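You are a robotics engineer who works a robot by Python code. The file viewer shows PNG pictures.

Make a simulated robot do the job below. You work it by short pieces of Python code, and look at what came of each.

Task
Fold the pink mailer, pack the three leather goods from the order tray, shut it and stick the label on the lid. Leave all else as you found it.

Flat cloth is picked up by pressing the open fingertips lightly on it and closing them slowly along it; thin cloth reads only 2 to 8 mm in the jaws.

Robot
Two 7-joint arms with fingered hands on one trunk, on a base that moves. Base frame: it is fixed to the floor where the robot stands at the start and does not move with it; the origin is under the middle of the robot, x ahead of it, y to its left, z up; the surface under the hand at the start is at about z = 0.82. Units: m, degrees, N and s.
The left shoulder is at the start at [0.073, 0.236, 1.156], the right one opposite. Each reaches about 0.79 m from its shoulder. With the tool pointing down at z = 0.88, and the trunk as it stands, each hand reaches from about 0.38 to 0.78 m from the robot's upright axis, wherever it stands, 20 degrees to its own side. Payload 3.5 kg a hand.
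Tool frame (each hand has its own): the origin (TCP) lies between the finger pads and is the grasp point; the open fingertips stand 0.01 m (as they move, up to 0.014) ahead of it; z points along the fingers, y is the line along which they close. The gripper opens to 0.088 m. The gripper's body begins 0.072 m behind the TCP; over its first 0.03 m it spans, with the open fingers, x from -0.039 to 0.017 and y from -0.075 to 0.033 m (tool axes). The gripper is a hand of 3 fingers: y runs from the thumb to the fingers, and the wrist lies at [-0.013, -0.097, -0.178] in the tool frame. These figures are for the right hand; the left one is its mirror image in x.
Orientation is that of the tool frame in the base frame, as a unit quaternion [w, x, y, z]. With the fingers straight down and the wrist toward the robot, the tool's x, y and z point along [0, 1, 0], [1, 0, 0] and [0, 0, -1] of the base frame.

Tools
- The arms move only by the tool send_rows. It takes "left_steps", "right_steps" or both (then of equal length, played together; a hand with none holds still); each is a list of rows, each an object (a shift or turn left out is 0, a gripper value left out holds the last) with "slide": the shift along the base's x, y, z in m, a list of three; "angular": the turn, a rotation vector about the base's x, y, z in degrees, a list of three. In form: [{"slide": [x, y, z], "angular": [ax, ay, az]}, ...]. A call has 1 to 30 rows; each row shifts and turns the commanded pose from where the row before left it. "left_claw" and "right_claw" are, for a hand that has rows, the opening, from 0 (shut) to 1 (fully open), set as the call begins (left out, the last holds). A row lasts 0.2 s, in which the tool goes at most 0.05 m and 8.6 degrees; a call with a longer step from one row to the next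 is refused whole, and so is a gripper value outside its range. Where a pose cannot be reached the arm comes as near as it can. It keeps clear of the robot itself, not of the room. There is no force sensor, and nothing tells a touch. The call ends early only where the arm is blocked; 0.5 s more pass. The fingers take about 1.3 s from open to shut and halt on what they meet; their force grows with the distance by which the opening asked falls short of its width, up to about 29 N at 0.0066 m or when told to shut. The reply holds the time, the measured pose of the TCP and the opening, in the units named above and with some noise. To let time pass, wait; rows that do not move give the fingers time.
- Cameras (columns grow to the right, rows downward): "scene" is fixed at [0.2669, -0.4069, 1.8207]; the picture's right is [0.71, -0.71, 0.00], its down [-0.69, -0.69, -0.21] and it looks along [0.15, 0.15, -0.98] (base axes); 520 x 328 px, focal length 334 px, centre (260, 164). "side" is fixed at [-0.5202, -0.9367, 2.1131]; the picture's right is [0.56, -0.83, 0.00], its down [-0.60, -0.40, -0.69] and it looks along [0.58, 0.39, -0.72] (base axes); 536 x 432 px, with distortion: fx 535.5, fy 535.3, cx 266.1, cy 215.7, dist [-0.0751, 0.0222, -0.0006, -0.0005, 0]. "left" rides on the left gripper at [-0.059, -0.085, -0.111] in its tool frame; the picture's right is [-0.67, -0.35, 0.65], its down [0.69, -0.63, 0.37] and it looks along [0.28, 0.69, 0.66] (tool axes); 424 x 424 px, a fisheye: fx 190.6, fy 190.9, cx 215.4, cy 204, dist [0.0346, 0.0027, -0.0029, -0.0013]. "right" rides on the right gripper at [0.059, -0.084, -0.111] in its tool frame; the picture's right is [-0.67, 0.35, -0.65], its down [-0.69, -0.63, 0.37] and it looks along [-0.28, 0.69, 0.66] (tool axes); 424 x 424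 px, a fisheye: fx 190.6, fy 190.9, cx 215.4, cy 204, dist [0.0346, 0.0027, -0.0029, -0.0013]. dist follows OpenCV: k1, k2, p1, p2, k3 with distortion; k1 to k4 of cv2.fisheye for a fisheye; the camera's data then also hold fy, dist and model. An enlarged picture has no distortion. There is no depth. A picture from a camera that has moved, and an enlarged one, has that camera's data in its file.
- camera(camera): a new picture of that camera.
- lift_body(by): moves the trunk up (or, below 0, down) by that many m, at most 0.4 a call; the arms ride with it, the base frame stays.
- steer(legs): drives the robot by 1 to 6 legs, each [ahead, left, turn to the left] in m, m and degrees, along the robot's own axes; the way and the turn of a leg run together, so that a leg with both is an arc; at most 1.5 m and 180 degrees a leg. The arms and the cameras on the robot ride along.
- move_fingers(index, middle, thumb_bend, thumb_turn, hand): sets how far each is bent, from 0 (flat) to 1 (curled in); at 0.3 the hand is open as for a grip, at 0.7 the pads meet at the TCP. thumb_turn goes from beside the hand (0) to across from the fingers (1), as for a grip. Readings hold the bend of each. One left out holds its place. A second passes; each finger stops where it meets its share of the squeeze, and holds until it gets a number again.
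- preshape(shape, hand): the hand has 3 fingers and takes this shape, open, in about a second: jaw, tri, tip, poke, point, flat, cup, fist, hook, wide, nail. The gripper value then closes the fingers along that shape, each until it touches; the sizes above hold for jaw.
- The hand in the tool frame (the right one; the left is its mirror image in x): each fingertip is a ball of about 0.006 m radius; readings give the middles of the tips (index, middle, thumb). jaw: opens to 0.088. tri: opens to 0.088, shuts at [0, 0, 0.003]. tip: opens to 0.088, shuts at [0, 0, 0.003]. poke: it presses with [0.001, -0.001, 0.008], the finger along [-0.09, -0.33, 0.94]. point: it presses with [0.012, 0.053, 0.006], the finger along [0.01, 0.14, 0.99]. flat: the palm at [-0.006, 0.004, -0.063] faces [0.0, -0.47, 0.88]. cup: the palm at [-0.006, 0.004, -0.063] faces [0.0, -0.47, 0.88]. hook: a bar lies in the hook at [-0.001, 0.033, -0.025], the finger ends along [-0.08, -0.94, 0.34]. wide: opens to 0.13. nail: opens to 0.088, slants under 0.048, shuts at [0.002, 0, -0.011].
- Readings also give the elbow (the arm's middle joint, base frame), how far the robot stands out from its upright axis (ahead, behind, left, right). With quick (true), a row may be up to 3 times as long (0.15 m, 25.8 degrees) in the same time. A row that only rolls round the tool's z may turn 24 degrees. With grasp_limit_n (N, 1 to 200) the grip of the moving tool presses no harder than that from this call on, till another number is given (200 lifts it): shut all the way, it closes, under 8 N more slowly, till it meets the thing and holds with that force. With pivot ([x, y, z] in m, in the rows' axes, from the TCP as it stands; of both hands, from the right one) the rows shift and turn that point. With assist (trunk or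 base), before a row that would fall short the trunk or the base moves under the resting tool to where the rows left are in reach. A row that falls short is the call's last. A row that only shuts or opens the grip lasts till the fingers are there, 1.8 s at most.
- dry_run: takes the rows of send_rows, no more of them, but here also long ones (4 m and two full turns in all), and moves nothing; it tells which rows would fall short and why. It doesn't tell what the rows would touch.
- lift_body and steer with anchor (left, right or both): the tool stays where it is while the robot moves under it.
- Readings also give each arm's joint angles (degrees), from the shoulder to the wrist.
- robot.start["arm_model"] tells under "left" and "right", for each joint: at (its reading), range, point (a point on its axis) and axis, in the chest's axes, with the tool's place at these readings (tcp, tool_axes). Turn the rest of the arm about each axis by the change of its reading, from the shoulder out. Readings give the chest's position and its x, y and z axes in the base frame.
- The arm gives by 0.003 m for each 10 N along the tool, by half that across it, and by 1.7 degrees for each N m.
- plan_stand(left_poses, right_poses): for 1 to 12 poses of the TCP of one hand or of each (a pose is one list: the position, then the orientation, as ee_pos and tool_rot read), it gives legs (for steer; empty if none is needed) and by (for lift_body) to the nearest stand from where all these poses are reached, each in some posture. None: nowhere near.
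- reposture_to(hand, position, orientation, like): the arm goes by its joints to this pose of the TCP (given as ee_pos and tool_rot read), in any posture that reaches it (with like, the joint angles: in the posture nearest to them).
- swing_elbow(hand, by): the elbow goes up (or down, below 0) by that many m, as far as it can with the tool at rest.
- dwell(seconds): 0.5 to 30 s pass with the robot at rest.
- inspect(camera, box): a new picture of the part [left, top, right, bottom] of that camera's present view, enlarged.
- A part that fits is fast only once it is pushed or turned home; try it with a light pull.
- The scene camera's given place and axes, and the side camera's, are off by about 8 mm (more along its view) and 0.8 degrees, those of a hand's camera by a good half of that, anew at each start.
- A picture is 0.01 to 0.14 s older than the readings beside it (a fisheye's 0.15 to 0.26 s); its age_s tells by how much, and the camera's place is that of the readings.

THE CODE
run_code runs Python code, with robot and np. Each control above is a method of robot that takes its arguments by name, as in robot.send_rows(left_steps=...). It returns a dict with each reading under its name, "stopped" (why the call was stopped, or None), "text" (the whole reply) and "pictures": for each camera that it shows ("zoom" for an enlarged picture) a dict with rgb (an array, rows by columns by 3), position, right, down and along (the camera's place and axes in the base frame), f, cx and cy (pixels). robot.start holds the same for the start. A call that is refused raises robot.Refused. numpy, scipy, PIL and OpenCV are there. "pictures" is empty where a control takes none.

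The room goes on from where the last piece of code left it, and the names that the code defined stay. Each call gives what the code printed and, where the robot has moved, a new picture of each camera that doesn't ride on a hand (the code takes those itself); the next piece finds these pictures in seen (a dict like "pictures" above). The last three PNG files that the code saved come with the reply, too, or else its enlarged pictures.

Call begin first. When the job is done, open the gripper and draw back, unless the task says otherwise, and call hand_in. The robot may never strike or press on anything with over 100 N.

Request:
begin()

```text
The code runs in /workdir/runs/start0.
time: 0.0
left_ee_pos: [0.4887, 0.0834, 1.0432]
left_tool_rot: [-0.001, 0.708, 0.707, 0.0]
left_gripper_width: 0.0878
left_shape: jaw
left_bend: [0.3, 0.3, 0.3, 0.97]
left_fingertips: [[-0.0063, 0.0488, 0.0019], [0.0083, 0.0504, 0.0029], [-0.0005, -0.0498, 0.0004]]
left_joint angles: [80.1, 46.0, -48.1, 118.2, 101.2, -130.1, 122.9]
left_elbow: [0.3472, 0.3659, 1.129]
right_ee_pos: [0.3884, -0.2979, 1.0142]
right_tool_rot: [0.0, 0.707, 0.707, 0.0]
right_gripper_width: 0.0874
right_shape: jaw
right_bend: [0.3, 0.3, 0.3, 0.97]
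right_fingertips: [[0.0058, 0.0485, 0.002], [-0.0096, 0.0502, 0.0032], [-0.0004, -0.0501, 0.0003]]
right_joint angles: [22.7, 71.2, 7.1, 142.2, 103.4, -118.4, 91.8]
right_elbow: [0.1426, -0.5176, 1.061]
trunk travel left (down, up): [-0.225, 0.23]
robot x, y, heading: [0.0005, -0.0012, 0.1]
stands out: [0.553, 0.23, 0.432, 0.595]
chest position: [0.0154, -0.0013, 1.1485]
chest axes: [[0.9898, 0.0001, -0.1425], [0.0, 1.0, 0.0008], [0.1425, -0.0008, 0.9898]]
at 0 s; pictures: scene, side
```

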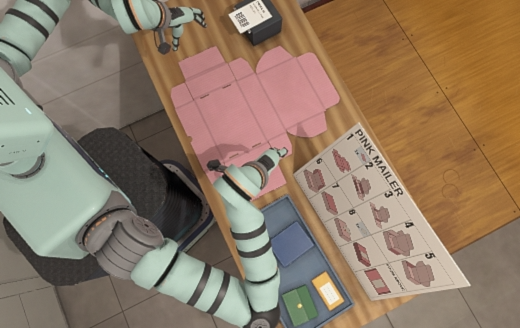

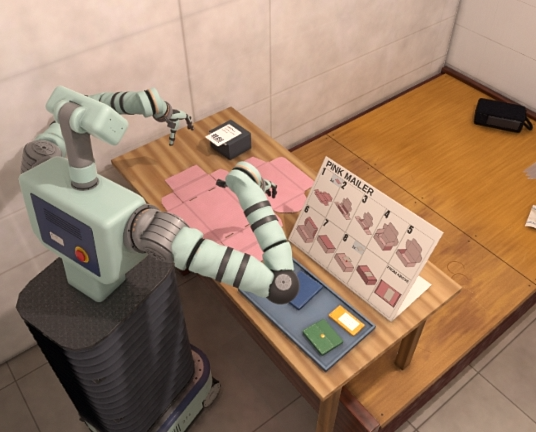

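```python
from PIL import Image
print(robot.start.keys())
print(robot.start['arm_model'])
def save(p,name):
    Image.fromarray(p['rgb']).save(name)
r=robot.inspect(camera='side',box=[285,150,450,320]); save(r['pictures']['zoom'],'a.png'); print({k:v for k,v in r['pictures']['zoom'].items() if k!='rgb'}, r['pictures']['zoom']['rgb'].shape)
r=robot.inspect(camera='scene',box=[290,115,475,305]); save(r['pictures']['zoom'],'b.png')
r=robot.inspect(camera='scene',box=[160,0,350,200]); save(r['pictures']['zoom'],'c.png')
```

```text
dict_keys(['stopped', 'text', 'time', 'left_ee_pos', 'left_tool_rot', 'left_gripper_width', 'left_shape', 'left_bend', 'left_fingertips', 'left_joint angles', 'left_elbow', 'right_ee_pos', 'right_tool_rot', 'right_gripper_width', 'right_shape', 'right_bend', 'right_fingertips', 'right_joint angles', 'right_elbow', 'trunk travel left (down, up)', 'robot x, y, heading', 'stands out', 'chest position', 'chest axes', 'pictures', 'arm_model'])
{'left': {'at': [80.13, 46.04, -48.07, 118.2, 101.19, -130.07, 122.85], 'range': [[-66.0, 170.0], [-23.0, 147.0], [-147.0, 147.0], [2.0, 144.0], [-164.0, 164.0], [-164.0, 164.0], [-172.0, 172.0]], 'point': [[0.0366, 0.174, 0.0007], [0.0562, 0.2365, 0.0165], [0.1342, 0.2821, 0.0166], [0.3296, 0.3655, 0.0278], [0.3583, 0.2813, 0.0636], [0.359, 0.098, 0.1285], [0.398, 0.098, 0.0897]], 'axis': [[0.0007, -0.9556, -0.2947], [0.1687, -0.2904, 0.9419], [-0.863, -0.5052, -0.0012], [0.1927, -0.327, -0.9252], [-0.0037, 0.9426, -0.3339], [-0.8678, 0.4689, -0.1648], [-0.7101, 0.0, 0.7041]], 'slides': [False, False, False, False, False, False, False], 'tcp': [0.4804, 0.0853, -0.0336], 'tool_axes': [[-0.0009, 1.0, -0.0008], [0.9897, 0.001, 0.1434], [0.1434, -0.0007, -0.9897]]}, 'right': {'at': [22.74, 71.21, 7.08, 142.18, 103.43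, -118.44, 91.77], 'range': [[-66.0, 170.0], [-23.0, 147.0], [-147.0, 147.0], [2.0, 144.0], [-164.0, 164.0], [-164.0, 164.0], [-172.0, 172.0]], 'point': [[0.0366, -0.1721, 0.001], [0.0443, -0.239, 0.0026], [0.0649, -0.3233, -0.0225], [0.1382, -0.518, -0.0671], [0.1948, -0.4614, -0.0142], [0.2642, -0.3096, 0.0853], [0.3033, -0.3096, 0.0466]], 'axis': [[-0.0009, -0.9551, 0.2963], [-0.9212, -0.1144, -0.3718], [0.2278, -0.9335, -0.2771], [-0.4265, -0.3515, 0.8334], [0.3568, 0.7813, 0.5121], [0.9643, 0.0271, 0.2635], [0.7109, -0.0005, -0.7033]], 'slides': [False, False, False, False, False, False, False], 'tcp': [0.3857, -0.297, -0.0766], 'tool_axes': [[-0.0001, 1.0, -0.0009], [0.9895, 0.0003, 0.1445], [0.1445, -0.0009, -0.9895]]}}
{'position': array([-0.5202, -0.9367,  2.1131]), 'right': array([ 0.5554, -0.8316,  0.    ]), 'down': array([-0.5982, -0.3995, -0.6947]), 'along': array([ 0.5777,  0.3858, -0.7193]), 'f': 1351.1, 'cx': 9.2, 'cy': 167.2, 'age_s': 0.051} (434, 536, 3)
at 0 s; pictures: a.png, b.png, c.png
```

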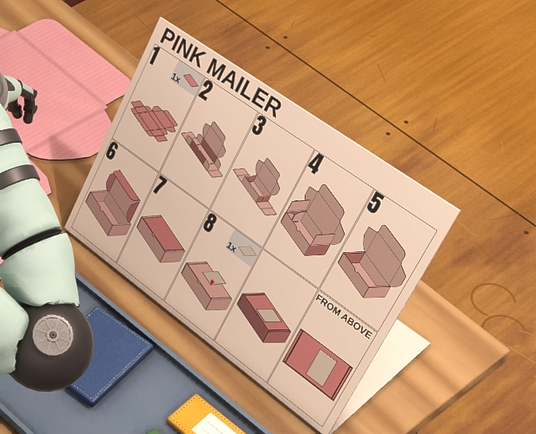

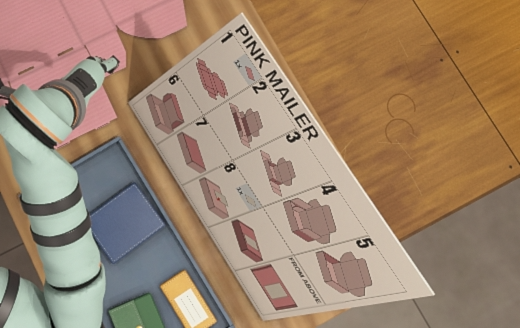

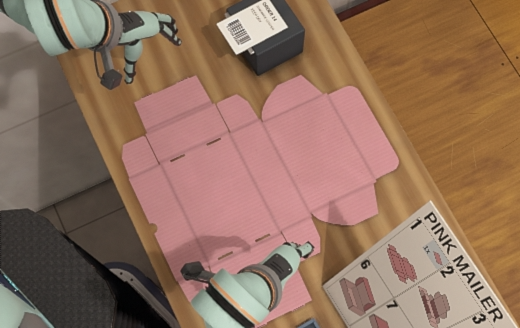

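```python
r=robot.inspect(camera='side',box=[305,170,385,235]); save(r['pictures']['zoom'],'a.png')
r=robot.inspect(camera='side',box=[360,205,440,270]); save(r['pictures']['zoom'],'b.png')
r=robot.inspect(camera='side',box=[288,205,378,285]); save(r['pictures']['zoom'],'c.png')
```

```text
at 0 s; pictures: a.png, b.png, c.png
```

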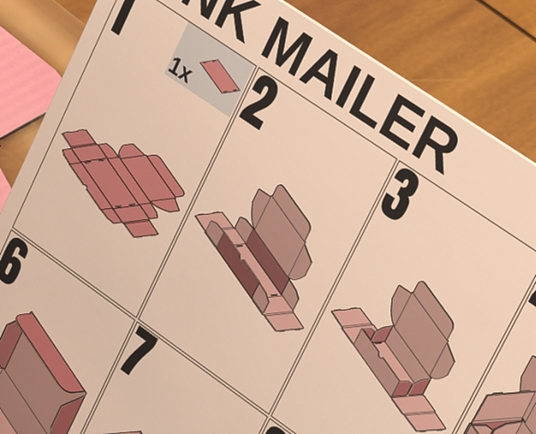

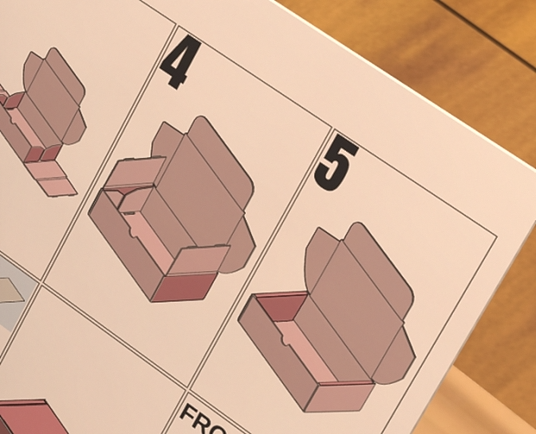

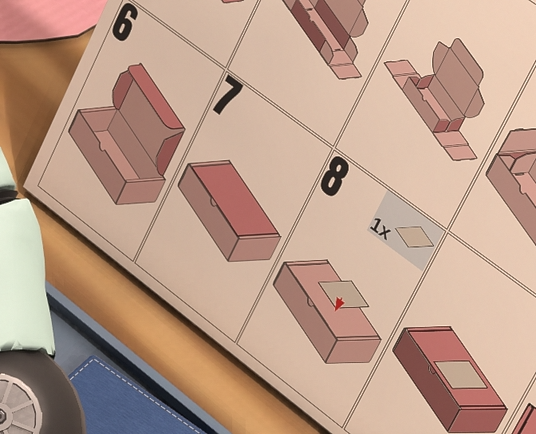

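```python
r=robot.inspect(camera='side',box=[345,245,420,315]); save(r['pictures']['zoom'],'a.png')
r=robot.camera(camera='left'); save(r['pictures']['left'],'b.png'); print({k:v for k,v in r['pictures']['left'].items() if k!='rgb'})
r=robot.camera(camera='right'); save(r['pictures']['right'],'c.png')
print(r['text'])
```

```text
{'position': array([0.4044, 0.0254, 1.1539]), 'right': array([-0.35  , -0.6676, -0.6572]), 'down': array([-0.6296,  0.6871, -0.3627]), 'along': array([ 0.6937,  0.2868, -0.6607]), 'f': 190.6, 'cx': 215.4, 'cy': 204.0, 'fy': 190.9, 'dist': array([ 0.0346,  0.0027, -0.0029, -0.0013]), 'model': 'fisheye', 'age_s': 0.183}
taken
at 0 s; pictures: a.png, b.png, c.png
```

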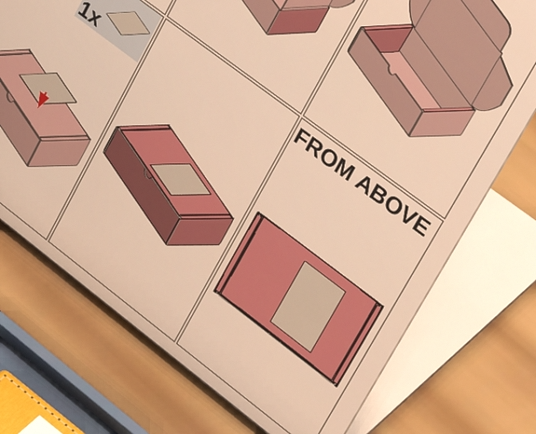

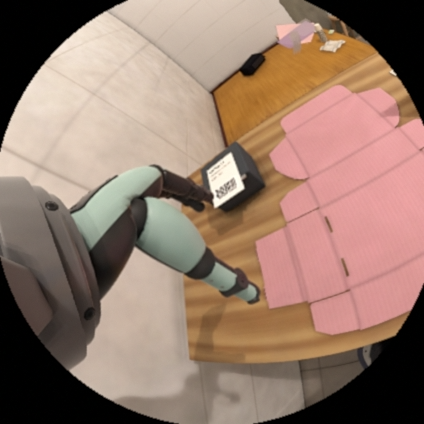

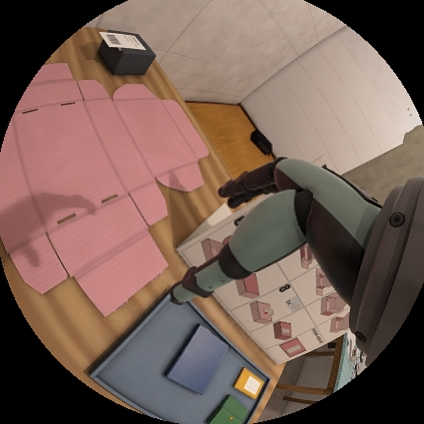

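```python
import cv2
from scipy.spatial.transform import Rotation as Rot
np.set_printoptions(precision=4,suppress=True,linewidth=160)
def ray(p,u,v):
    f=p['f']; fy=p.get('fy',f)
    if p.get('model')=='fisheye':
        K=np.array([[f,0,p['cx']],[0,fy,p['cy']],[0,0,1]])
        xd=(u-p['cx'])/f; yd=(v-p['cy'])/fy; td=np.hypot(xd,yd); k=p['dist']; t=td
        for i in range(20):
            t=td/(1+k[0]*t**2+k[1]*t**4+k[2]*t**6+k[3]*t**8)
        s=np.sin(t)/max(td,1e-9); c=np.array([xd*s,yd*s,np.cos(t)])
    elif 'dist' in p and p['dist'] is not None:
        K=np.array([[f,0,p['cx']],[0,fy,p['cy']],[0,0,1]])
        x,y=cv2.undistortPoints(np.array([[[u,v]]],float),K,np.array(p['dist'])).ravel(); c=np.array([x,y,1])
    else:
        c=np.array([(u-p['cx'])/f,(v-p['cy'])/fy,1])
    d=c[0]*np.array(p['right'])+c[1]*np.array(p['down'])+c[2]*np.array(p['along'])
    return np.array(p['position']),d/np.linalg.norm(d)
def onz(p,u,v,z=0.82):
    o,d=ray(p,u,v); return o+d*(z-o[2])/d[2]
def proj(p,P):
    P=np.atleast_2d(P)-np.array(p['position'])
    c=np.stack([P@p['right'],P@p['down'],P@p['along']],1)
    f=p['f']; fy=p.get('fy',f)
    if p.get('model')=='fisheye':
        r=np.hypot(c[:,0],c[:,1]); t=np.arctan2(r,c[:,2]); k=p['dist']
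        td=t*(1+k[0]*t**2+k[1]*t**4+k[2]*t**6+k[3]*t**8)
        x=c[:,0]/np.maximum(r,1e-9)*td; y=c[:,1]/np.maximum(r,1e-9)*td
    else:
        x=c[:,0]/c[:,2]; y=c[:,1]/c[:,2]
        if 'dist' in p and p['dist'] is not None:
            k1,k2,p1,p2,k3=p['dist']; r2=x*x+y*y; g=1+k1*r2+k2*r2**2+k3*r2**3
            x,y=x*g+2*p1*x*y+p2*(r2+2*x*x), y*g+p1*(r2+2*y*y)+2*p2*x*y
    return np.stack([x*f+p['cx'],y*fy+p['cy']],1)
def tri(rays):
    A=np.zeros((3,3));b=np.zeros(3)
    for o,d in rays:
        M=np.eye(3)-np.outer(d,d);A+=M;b+=M@o
    P=np.linalg.solve(A,b)
    return P,[float(np.linalg.norm(np.cross(P-o,d))) for o,d in rays]
def zoom(cam,box,name=None):
    p=robot.inspect(camera=cam,box=[int(b) for b in box])['pictures']['zoom']
    if name: save(p,name)
    return p
def cam(c,name=None):
    p=robot.camera(camera=c)['pictures'][c]
    if name: save(p,name)
    return p
def q2R(q): return Rot.from_quat([q[1],q[2],q[3],q[0]])
def R2q(R):
    q=R.as_quat(); return [float(q[3]),float(q[0]),float(q[1]),float(q[2])]
S=dict(robot.start)
def upd(r):
    for k,v in r.items():
        if k!='pictures': S[k]=v
    return r
def pose(h): return np.array(S[h+'_ee_pos']),q2R(S[h+'_tool_rot'])
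def show():
    for h in ('left','right'):
        p,R=pose(h); M=R.as_matrix()
        print(h,p,'x',M[:,0].round(2),'y',M[:,1].round(2),'z',M[:,2].round(2),'w',S[h+'_gripper_width'],S[h+'_shape'],'\n   j',S[h+'_joint angles'],'elb',S[h+'_elbow'])
    print('t',S['time'],'stopped',S['stopped'],'base',S['robot x, y, heading'],'chest',S['chest position'])
pl=zoom('left',[230,60,424,350],'a.png'); print(pl['rgb'].shape)
pr=zoom('right',[0,40,220,330],'b.png')
zoom('right',[160,190,340,380],'c.png')
```

```text
(424, 424, 3)
at 0 s; pictures: a.png, b.png, c.png
```

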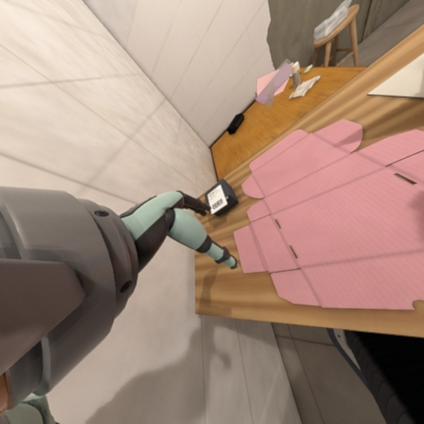

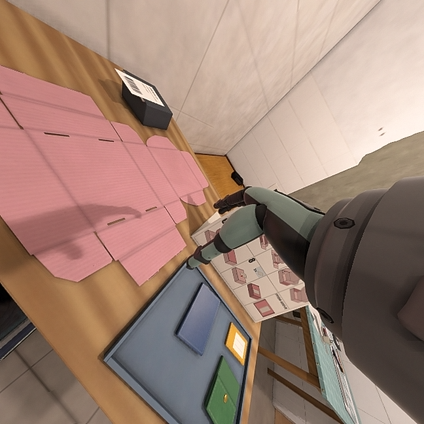

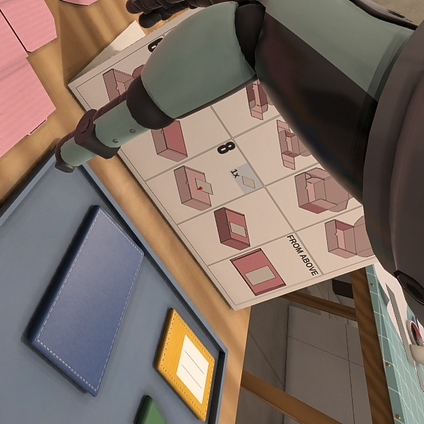

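```python
CP={h:pose(h) for h in ('left','right')}
def sync(h=None):
    for k in ([h] if h else ['left','right']): CP[k]=pose(k)
def Rzy(z,y):
    z=np.array(z,float);z/=np.linalg.norm(z);y=np.array(y,float);y-=z*(y@z);y/=np.linalg.norm(y)
    return Rot.from_matrix(np.stack([np.cross(y,z),y,z],1))
RD=Rzy([0,0,-1],[1,0,0])
def rv(ax,deg):
    ax=np.array(ax,float); return Rot.from_rotvec(ax/np.linalg.norm(ax)*np.radians(deg))
def mkrows(start,poses):
    rows=[];p0,R0=start
    for p,R in poses:
        rows.append({'slide':[float(x) for x in np.array(p)-p0],'angular':[float(x) for x in np.degrees((R*R0.inv()).as_rotvec())]}); p0,R0=np.array(p),R
    return rows
def interp(a,b,n):
    dv=(b[1]*a[1].inv()).as_rotvec()
    return [(a[0]+(np.array(b[0])-a[0])*i/n,Rot.from_rotvec(dv*i/n)*a[1]) for i in range(1,n+1)]
def nsteps(a,b,v,w):
    return max(1,int(np.ceil(np.linalg.norm(np.array(b[0])-a[0])/v-1e-6)),int(np.ceil(np.degrees((b[1]*a[1].inv()).magnitude())/w-1e-6)))
def play(L=None,R=None,lc=None,rc=None,quiet=False,**kw):
    n=len(L) if L else len(R)
    for i in range(0,n,30):
        a=dict(kw)
        if L: a['left_steps']=mkrows(CP['left'],L[i:i+30])
        if R: a['right_steps']=mkrows(CP['right'],R[i:i+30])
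        if i==0:
            if lc is not None: a['left_claw']=float(lc)
            if rc is not None: a['right_claw']=float(rc)
        r=upd(robot.send_rows(**a))
        if r['stopped']:
            print('STOPPED:',r['stopped']); sync(); return False
        if L: CP['left']=(np.array(L[i:i+30][-1][0]),L[i:i+30][-1][1])
        if R: CP['right']=(np.array(R[i:i+30][-1][0]),R[i:i+30][-1][1])
    if not quiet:
        for h,X in (('left',L),('right',R)):
            if X:
                p,Q=pose(h); print(h,'at',p,'err mm',((p-CP[h][0])*1000).round(1),'deg',np.degrees((Q*CP[h][1].inv()).as_rotvec()).round(1),'w',S[h+'_gripper_width'])
    return True
def fill(h,t):
    if t is None: return None
    if not isinstance(t,tuple): t=(t,None)
    return (CP[h][0] if t[0] is None else np.array(t[0],float), CP[h][1] if t[1] is None else t[1])
def move(L=None,R=None,v=0.03,w=7,**kw):
    L=fill('left',L);R=fill('right',R)
    n=max(nsteps(CP[h],t,v,w) for h,t in (('left',L),('right',R)) if t is not None)
    return play(interp(CP['left'],L,n) if L else None,interp(CP['right'],R,n) if R else None,**kw)
def mv(h,p=None,Q=None,c=None,**kw):
    return move(L=(p,Q),lc=c,**kw) if h=='left' else move(R=(p,Q),rc=c,**kw)
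def rel(h,d,**kw): return mv(h,CP[h][0]+np.array(d),None,**kw)
def dry(h,poses,start=None):
    r=robot.dry_run(**{h+'_steps':mkrows(start or CP[h],poses)}); return r['text']
print(dry('right',[(np.array([0.30,-0.50,1.08]),RD)]))
mv('right',[0.33,-0.50,1.08]); show()
```

```text
every row is in reach
right fingertips at the last pose, as now bent (base frame): [[0.349, -0.495, 1.08], [0.35, -0.509, 1.079], [0.25, -0.5, 1.081]]
right at [ 0.3307 -0.4991  1.0802] err mm [0.7 0.9 0.2] deg [0.1 0.1 0. ] w 0.0875
left [0.4886 0.0835 1.0431] x [0. 1. 0.] y [ 1. -0. -0.] z [-0.  0. -1.] w 0.0878 jaw 
   j [80.2, 46.1, -48.0, 118.1, 101.3, -130.1, 122.8] elb [0.3472, 0.3659, 1.129]
right [ 0.3307 -0.4991  1.0802] x [0. 1. 0.] y [ 1.  0. -0.] z [-0.  0. -1.] w 0.0875 jaw 
   j [-1.9, 65.9, 56.8, 119.5, 127.2, -130.9, 56.3] elb [0.0478, -0.5236, 1.0402]
t 2.2 stopped None base [0.0005, -0.0012, 0.1] chest [0.0164, -0.0015, 1.1481]
at 2 s; pictures: scene, side
```

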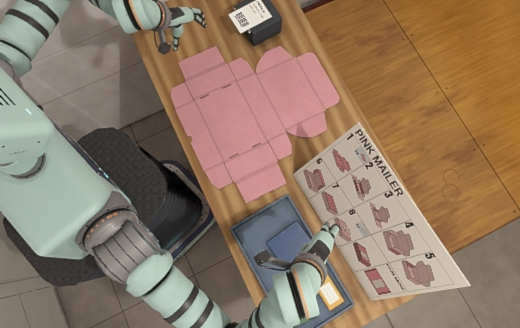

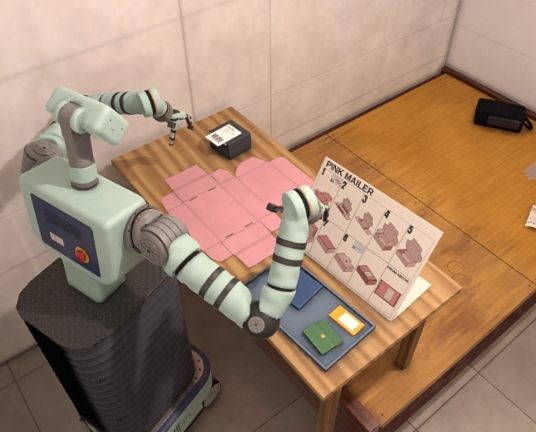

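```python
from PIL import ImageDraw
def warp(p,xr,yr,z,res):
    xs=np.arange(xr[1],xr[0],-res); ys=np.arange(yr[1],yr[0],-res)
    X,Y=np.meshgrid(xs,ys,indexing='ij')
    P=np.stack([X.ravel(),Y.ravel(),np.full(X.size,z)],1)
    uv=proj(p,P).astype(np.float32)
    H,W=p['rgb'].shape[:2]
    ok=((uv[:,0]>=1)&(uv[:,0]<W-2)&(uv[:,1]>=1)&(uv[:,1]<H-2)&((P-p['position'])@p['along']>(0 if p.get('model')!='fisheye' else -0.05))).reshape(X.shape)
    im=cv2.remap(p['rgb'],uv[:,0].reshape(X.shape),uv[:,1].reshape(X.shape),cv2.INTER_CUBIC)
    return im,ok
def grid(im,xr,yr,res,step=0.05):
    I=Image.fromarray(im);d=ImageDraw.Draw(I,'RGBA')
    for x in np.arange(np.ceil(xr[0]/step)*step,xr[1],step):
        r=(xr[1]-x)/res; d.line([(0,r),(I.size[0],r)],fill=(0,255,255,70)); d.text((2,r),'%.2f'%x,fill=(0,0,0,255))
    for y in np.arange(np.ceil(yr[0]/step)*step,yr[1],step):
        c=(yr[1]-y)/res; d.line([(c,0),(c,I.size[1])],fill=(0,255,255,70)); d.text((c+2,2),'%.2f'%y,fill=(0,0,0,255))
    return I
def ortho(c,xr,yr,z=0.82,res=0.0006,tiles=(2,3),name=None,step=0.05):
    full=cam(c); acc=None; ps=[]
    xs=np.linspace(xr[0],xr[1],tiles[0]+1); ys=np.linspace(yr[0],yr[1],tiles[1]+1)
    acc,ok0=warp(full,xr,yr,z,res); acc[~ok0]=0
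    H,W=full['rgb'].shape[:2]
    for i in range(tiles[0]):
        for j in range(tiles[1]):
            uv=proj(full,[[x,y,z] for x in xs[i:i+2] for y in ys[j:j+2]])
            b=[max(0,uv[:,0].min()),max(0,uv[:,1].min()),min(W,uv[:,0].max()+1),min(H,uv[:,1].max()+1)]
            if b[2]-b[0]<5 or b[3]-b[1]<5: continue
            p=zoom(c,b); ps.append(p)
            im,ok=warp(p,xr,yr,z,res)
            m=np.zeros_like(ok); m[int((xr[1]-xs[i+1])/res):int((xr[1]-xs[i])/res)+1,int((yr[1]-ys[j+1])/res):int((yr[1]-ys[j])/res)+1]=1
            acc[ok&m]=im[ok&m]
    if name: grid(acc,xr,yr,res,step).save(name)
    return acc,ps
o1,ps1=ortho('scene',(0.25,0.75),(-0.42,0.18),name='a.png',res=0.0005,tiles=(3,3))
o2,ps2=ortho('side',(0.25,0.75),(-0.42,0.18),name='b.png',res=0.0005,tiles=(3,3))
```

```text
at 2 s; pictures: a.png, b.png
```

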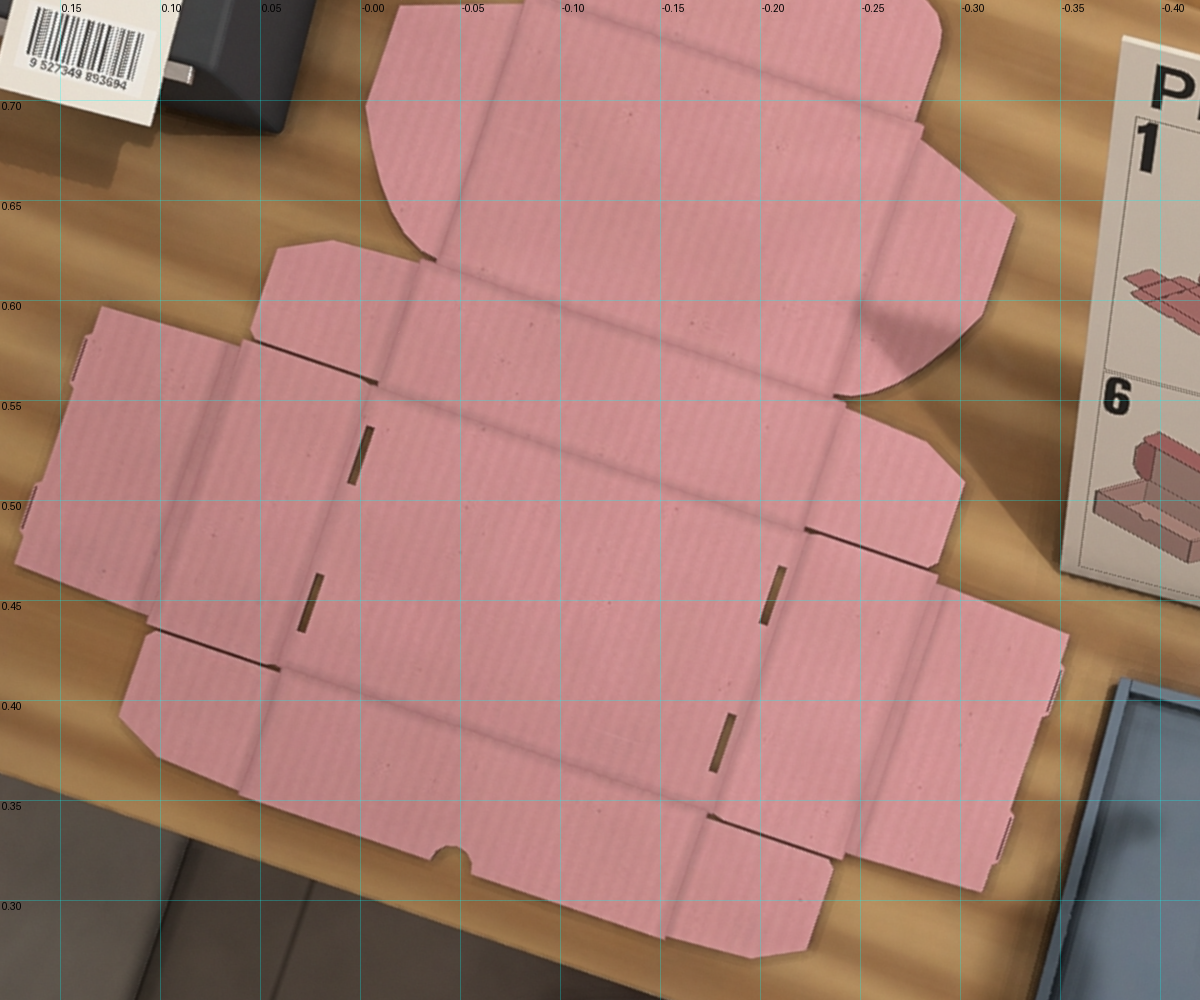

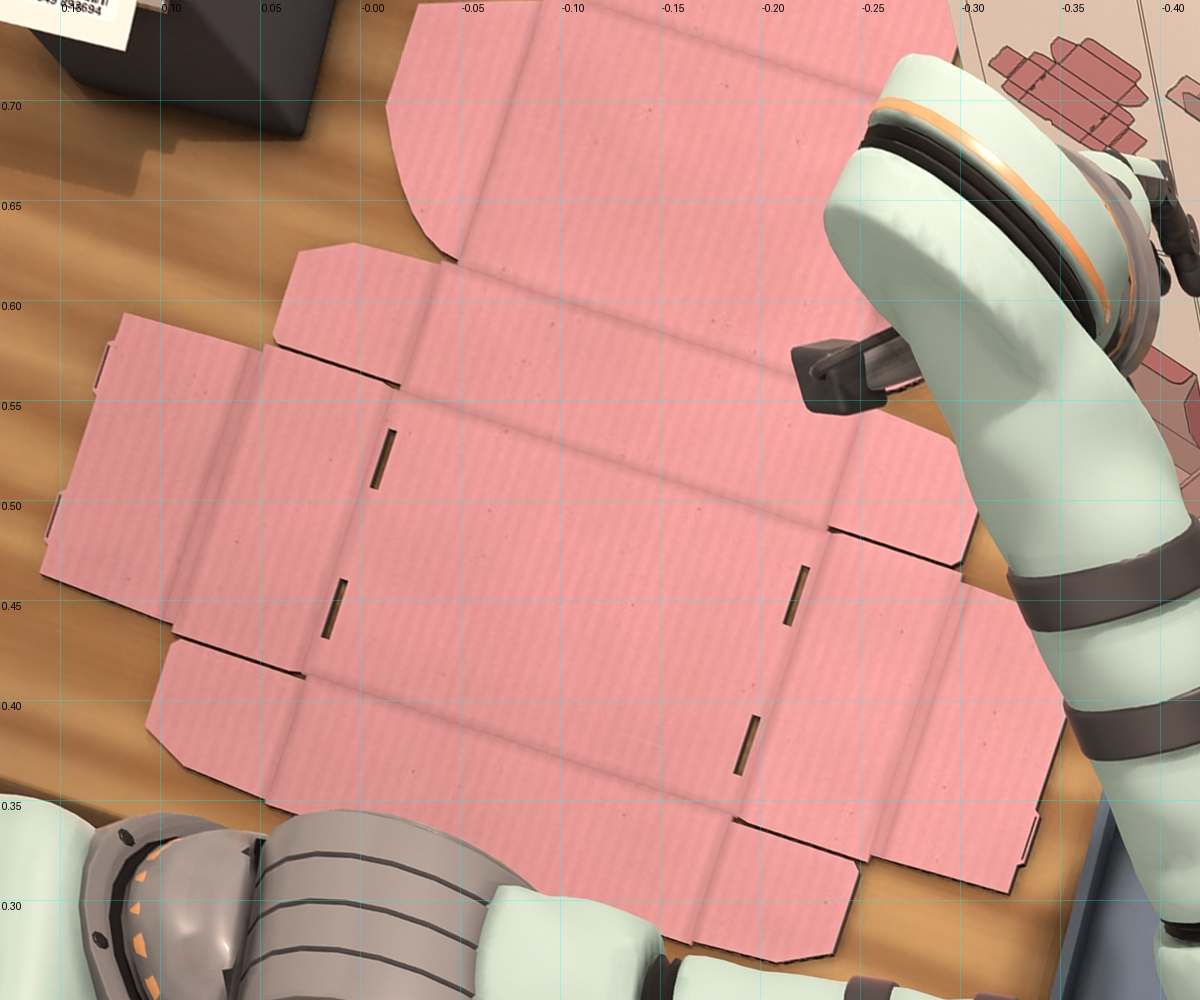

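```python
o1,_=ortho('scene',(0.0,1.0),(-0.85,0.55),name='a.png',res=0.0011,tiles=(2,3),step=0.1)
zoom('side',[195,112,265,168],'b.png')
zoom('side',[235,255,385,375],'c.png')
```

```text
at 2 s; pictures: a.png, b.png, c.png
```

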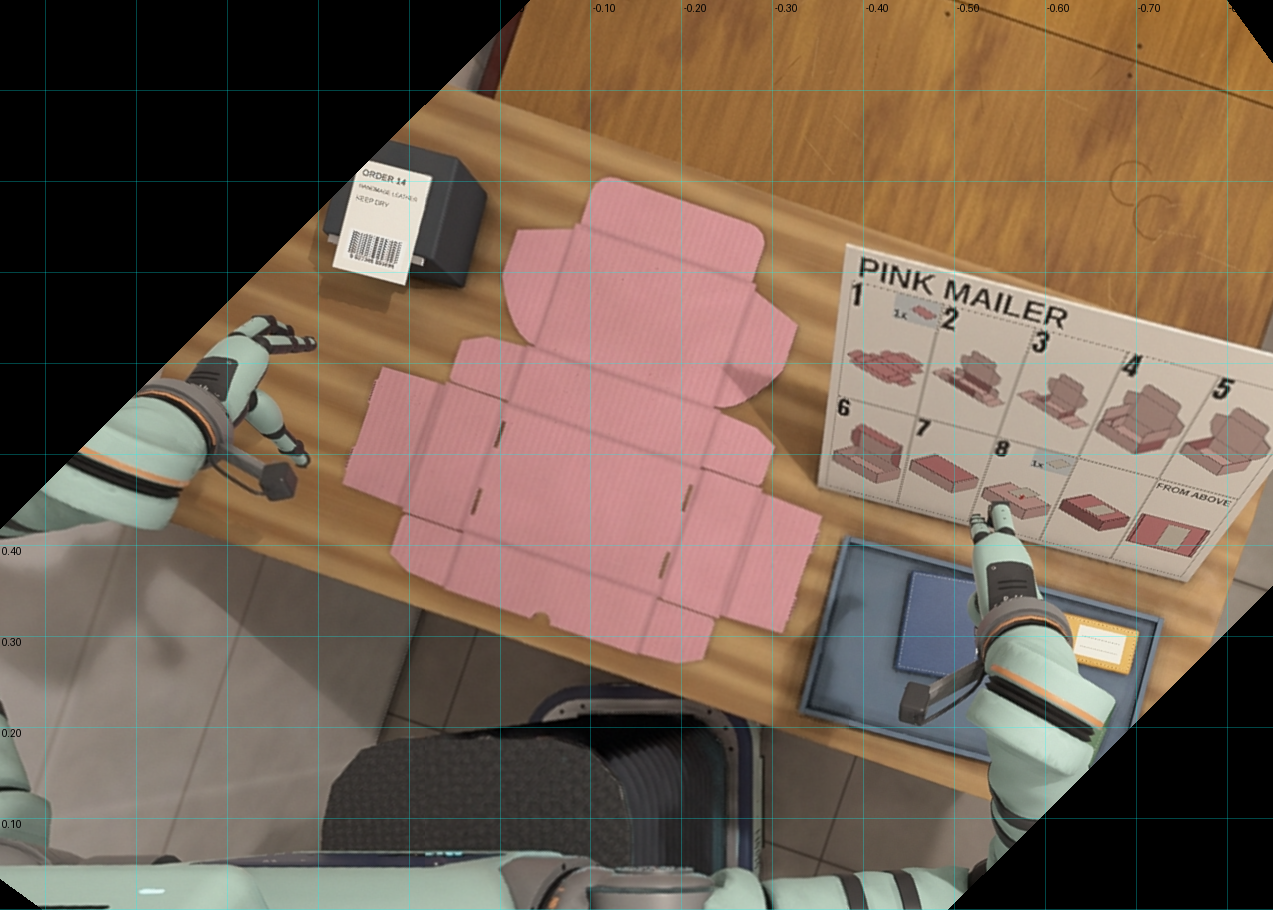

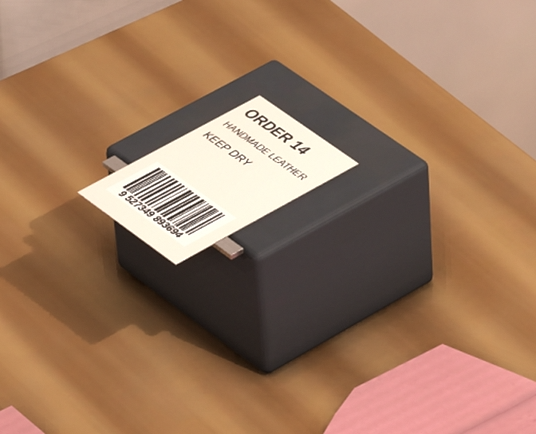

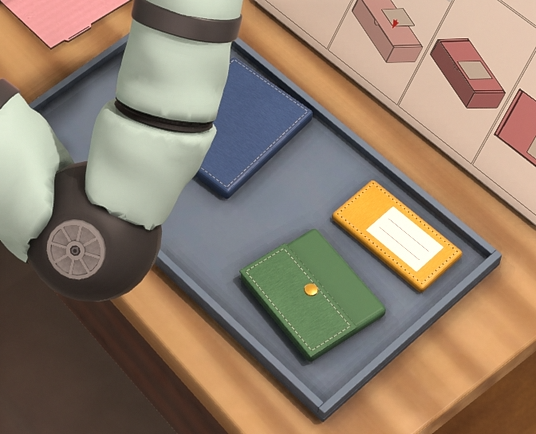

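```python
r=upd(robot.steer(legs=[[-0.06,0.075,0],[0,0,-18.7]])); sync(); print(r['text'])
```

```text
time: 4.9
left_ee_pos: [0.4287, -0.005, 1.0438]
left_tool_rot: [-0.003, 0.813, 0.582, 0.0]
left_gripper_width: 0.0878
left_shape: jaw
left_bend: [0.3, 0.3, 0.3, 0.97]
left_fingertips: [[-0.0063, 0.0488, 0.0019], [0.0083, 0.0504, 0.0029], [-0.0005, -0.0498, 0.0004]]
left_joint angles: [80.3, 46.1, -48.1, 118.2, 101.4, -130.1, 122.8]
left_elbow: [0.3841, 0.3093, 1.1282]
right_ee_pos: [0.0917, -0.5056, 1.0804]
right_tool_rot: [-0.001, 0.814, 0.582, 0.0]
right_gripper_width: 0.0875
right_shape: jaw
right_bend: [0.3, 0.3, 0.3, 0.97]
right_fingertips: [[0.0058, 0.0485, 0.002], [-0.0096, 0.0502, 0.0032], [-0.0004, -0.0501, 0.0003]]
right_joint angles: [-2.0, 65.9, 56.8, 119.4, 127.2, -130.9, 56.3]
right_elbow: [-0.1861, -0.4367, 1.042]
trunk travel left (down, up): [-0.224, 0.23]
robot x, y, heading: [-0.0607, 0.0737, -18.9]
stands out: [0.553, 0.26, 0.431, 0.595]
chest position: [-0.0457, 0.0672, 1.1473]
chest axes: [[0.9366, -0.3199, -0.1429], [0.3234, 0.9463, 0.0014], [0.1347, -0.0475, 0.9897]]
at 5 s; pictures: scene, side
```

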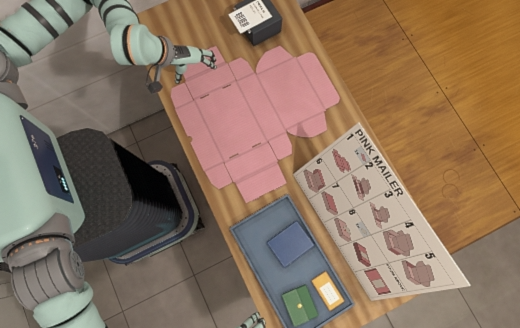

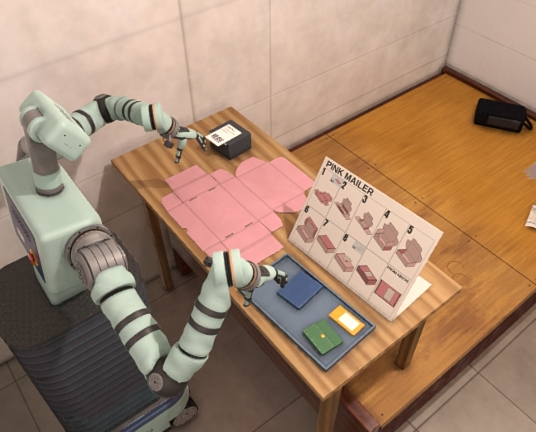

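```python
RW=rv([0,0,1],-18.7); OW=np.array([0.450,-0.097,0.82])
def toW(p): return RW.inv().apply(np.array(p,float)-OW)
def toB(p): return RW.apply(np.array(p,float))+OW
def pose(h): return toW(S[h+'_ee_pos']),RW.inv()*q2R(S[h+'_tool_rot'])
def mkrows(start,poses):
    rows=[];p0,R0=start
    for p,R in poses:
        rows.append({'slide':[float(x) for x in RW.apply(np.array(p)-p0)],'angular':[float(x) for x in RW.apply(np.degrees((R*R0.inv()).as_rotvec()))]}); p0,R0=np.array(p),R
    return rows
CAL={}   # camera -> (rotvec in camera axes, shift in camera axes)
def picW(p,c,raw=False):
    q=dict(p); q['cam']=c; q['position']=toW(p['position'])
    M=RW.inv().as_matrix()@np.stack([p['right'],p['down'],p['along']],1)
    q['raw']=(q['position'].copy(),M.copy())
    return applycal(q)
def applycal(q,cal=None):
    cal=CAL if cal is None else cal
    q=dict(q); pos,M=q['raw']
    if q['cam'] in cal:
        v=cal[q['cam']]; pos=pos+M@v[3:6]; M=M@Rot.from_rotvec(v[:3]).as_matrix()
    q['position']=pos; q['right'],q['down'],q['along']=M.T
    return q
def zoom(c,box,name=None):
    p=picW(robot.inspect(camera=c,box=[int(b) for b in box])['pictures']['zoom'],c)
    if name: save(p,name)
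    return p
def cam(c,name=None):
    p=picW(robot.camera(camera=c)['pictures'][c],c)
    if name: save(p,name)
    return p
def look(c,P,half=0.06,name=None,full=None):
    full=full or cam(c); P=np.array(P,float); uv=proj(full,P)[0]
    s=half/np.linalg.norm(P-full['position'])*full['f']; H,W=full['rgb'].shape[:2]
    s=max(s,6)
    return zoom(c,[max(0,uv[0]-s),max(0,uv[1]-s),min(W,uv[0]+s),min(H,uv[1]+s)],name)
def mosaic(ps,name,cols=2,scale=1):
    ims=[p['rgb'] if isinstance(p,dict) else np.array(p)[:,:,:3] for p in ps]
    if scale!=1: ims=[cv2.resize(i,None,fx=scale,fy=scale,interpolation=cv2.INTER_CUBIC) for i in ims]
    H=max(i.shape[0] for i in ims);W=max(i.shape[1] for i in ims); rows=(len(ims)+cols-1)//cols
    M=np.zeros((H*rows,W*min(cols,len(ims)),3),np.uint8)
    for k,i in enumerate(ims): M[(k//cols)*H:(k//cols)*H+i.shape[0],(k%cols)*W:(k%cols)*W+i.shape[1]]=i
    Image.fromarray(M).save(name)
def onz(p,u,v,z=0.0):
    o,d=ray(p,u,v); return o+d*(z-o[2])/d[2]
AM=robot.start['arm_model']
def chest():
    C=np.array(S['chest axes']).T
    return toW(S['chest position']),RW.inv()*Rot.from_matrix(C)
def fk(h,q,ch=None,full=False):
    m=AM[h]; cp,cR=ch or chest(); R=cR.as_matrix(); t=cp.copy(); pts=[];axs=[]
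    for i in range(7):
        a=np.array(m['axis'][i]);a/=np.linalg.norm(a);pt=np.array(m['point'][i])
        pts.append(R@pt+t);axs.append(R@a)
        Ri=Rot.from_rotvec(a*np.radians(q[i]-m['at'][i])).as_matrix()
        t=t+R@(pt-Ri@pt);R=R@Ri
    p=R@np.array(m['tcp'])+t; Q=Rot.from_matrix(R@np.array(m['tool_axes']).T)
    return (p,Q,np.array(pts),np.array(axs)) if full else (p,Q)
sync()
for h in CP:
    p,Q,pts,axs=fk(h,S[h+'_joint angles'],full=True); print(h,p,CP[h][0],np.degrees((Q*CP[h][1].inv()).as_rotvec()))
    print(Q.inv().apply(pts-p),Q.inv().apply(axs))
print(chest())
move(L=([-0.06,0.17,0.20],RD),R=([-0.06,-0.17,0.20],RD)); show()
```

```text
left [-0.0515  0.0807  0.2264] [-0.0497  0.0803  0.2238] [-0.0774 -0.2907 -0.1136]
[[ 0.0884 -0.4341 -0.0965]
 [ 0.1509 -0.4125 -0.1094]
 [ 0.1966 -0.3353 -0.0985]
 [ 0.2801 -0.1404 -0.0822]
 [ 0.196  -0.1068 -0.1137]
 [ 0.0127 -0.0969 -0.1778]
 [ 0.0127 -0.0639 -0.1339]] [[-0.9558 -0.0406  0.291 ]
 [-0.2896  0.2991 -0.9092]
 [-0.5059 -0.8542 -0.1199]
 [-0.327   0.0614  0.943 ]
 [ 0.9425 -0.0513  0.3302]
 [ 0.4692 -0.8823  0.0386]
 [ 0.0001 -0.6018 -0.7986]]
right [-0.2108 -0.5019  0.2627] [-0.2084 -0.5019  0.2604] [ 0.0649 -0.11   -0.0119]
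[[ 0.3256 -0.2765 -0.0594]
 [ 0.2582 -0.2772 -0.0597]
 [ 0.1757 -0.2844 -0.0236]
 [-0.0268 -0.2819  0.0415]
 [-0.0412 -0.2176 -0.0282]
 [-0.0127 -0.0968 -0.1777]
 [-0.0127 -0.0637 -0.1338]] [[-0.9548  0.0418 -0.2942]
 [ 0.0104 -0.9848 -0.1732]
 [-0.9134 -0.0798  0.3991]
 [-0.2142 -0.7397 -0.638 ]
 [ 0.1468  0.6213 -0.7697]
 [-0.4805  0.8764 -0.0341]
 [ 0.0001  0.6018  0.7986]]
(array([-0.5222, -0.0034,  0.3273]), Rotation.from_matrix(array([[ 0.9897,  0.0029,  0.1429],
                            [-0.0027,  1.    , -0.0018],
                            [-0.1429,  0.0014,  0.9897]])))
left at [-0.0597  0.1733  0.2027] err mm [0.3 3.3 2.7] deg [-0.2 -0.3 -0.1] w 0.0878
right at [-0.0605 -0.1686  0.2034] err mm [-0.5  1.4  3.4] deg [ 0.1  0.1 -0.1] w 0.0878
left [-0.0597  0.1733  0.2027] x [ 0.  1. -0.] y [ 1. -0.  0.] z [ 0. -0. -1.] w 0.0878 jaw 
   j [64.6, 59.4, -36.8, 127.3, 96.7, -122.4, 109.9] elb [0.3545, 0.4025, 1.1024]
right [-0.0605 -0.1686  0.2034] x [0. 1. 0.] y [ 1. -0. -0.] z [-0.  0. -1.] w 0.0878 jaw 
   j [64.4, 56.5, -35.7, 126.5, 97.9, -126.4, 111.5] elb [0.0813, -0.4317, 1.0914]
t 8.7 stopped None base [-0.0606, 0.0737, -18.9] chest [-0.0444, 0.0688, 1.1474]
at 9 s; pictures: scene, side
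```

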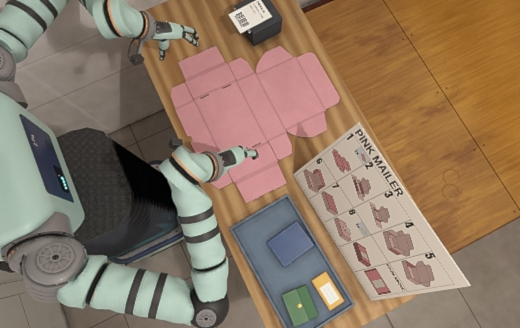

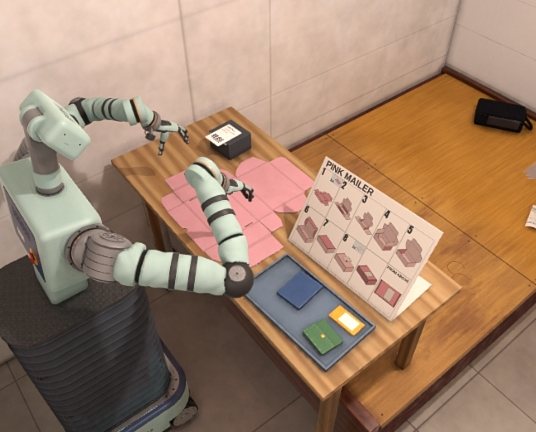

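```python
def fresh():
    upd(robot.dwell(seconds=0.5)); sync()
SL=np.array([[0.039,0.1065,0.002],[-0.039,0.1065,0.002],[0.039,-0.1065,0.002],[-0.039,-0.1065,0.002]])
def slotobs(c,SL=SL,half=0.035):
    full=cam(c); out=[]
    for k,P in enumerate(SL):
        uv=proj(full,P)[0]; H,W=full['rgb'].shape[:2]
        if not(25<uv[0]<W-25 and 25<uv[1]<H-25): continue
        if full.get('model')=='fisheye' and np.hypot(uv[0]-215,uv[1]-204)>195: continue
        p=look(c,P,half,full=full); out.append((k,p))
    return out
OBS=[]
fresh()
for c in ('left','right'): OBS+=slotobs(c)
mosaic([p for k,p in OBS],'a.png',cols=4,scale=0.6)
print([(k,p['cam'],p['along'].round(2),p['cx'],p['cy'],p['f']) for k,p in OBS])
mosaic([cam('left'),cam('right')],'b.png')
```

```text
[(0, 'left', array([ 0.7 ,  0.28, -0.66]), -479.7, 248.5, 1581.7), (1, 'left', array([ 0.7 ,  0.28, -0.66]), -682.9, -14.3, 1426.7), (2, 'left', array([ 0.7 ,  0.28, -0.66]), -883.8, 804.8, 1015.2), (0, 'right', array([ 0.69, -0.29, -0.66]), 1309.7, 799.8, 1021.7), (1, 'right', array([ 0.69, -0.29, -0.66]), 1240.7, 553.3, 692.5), (2, 'right', array([ 0.69, -0.29, -0.66]), 890.8, 234.9, 1581.7), (3, 'right', array([ 0.69, -0.29, -0.66]), 1096.7, -27.1, 1429.9)]
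at 9 s; pictures: scene, side, a.png, b.png
```

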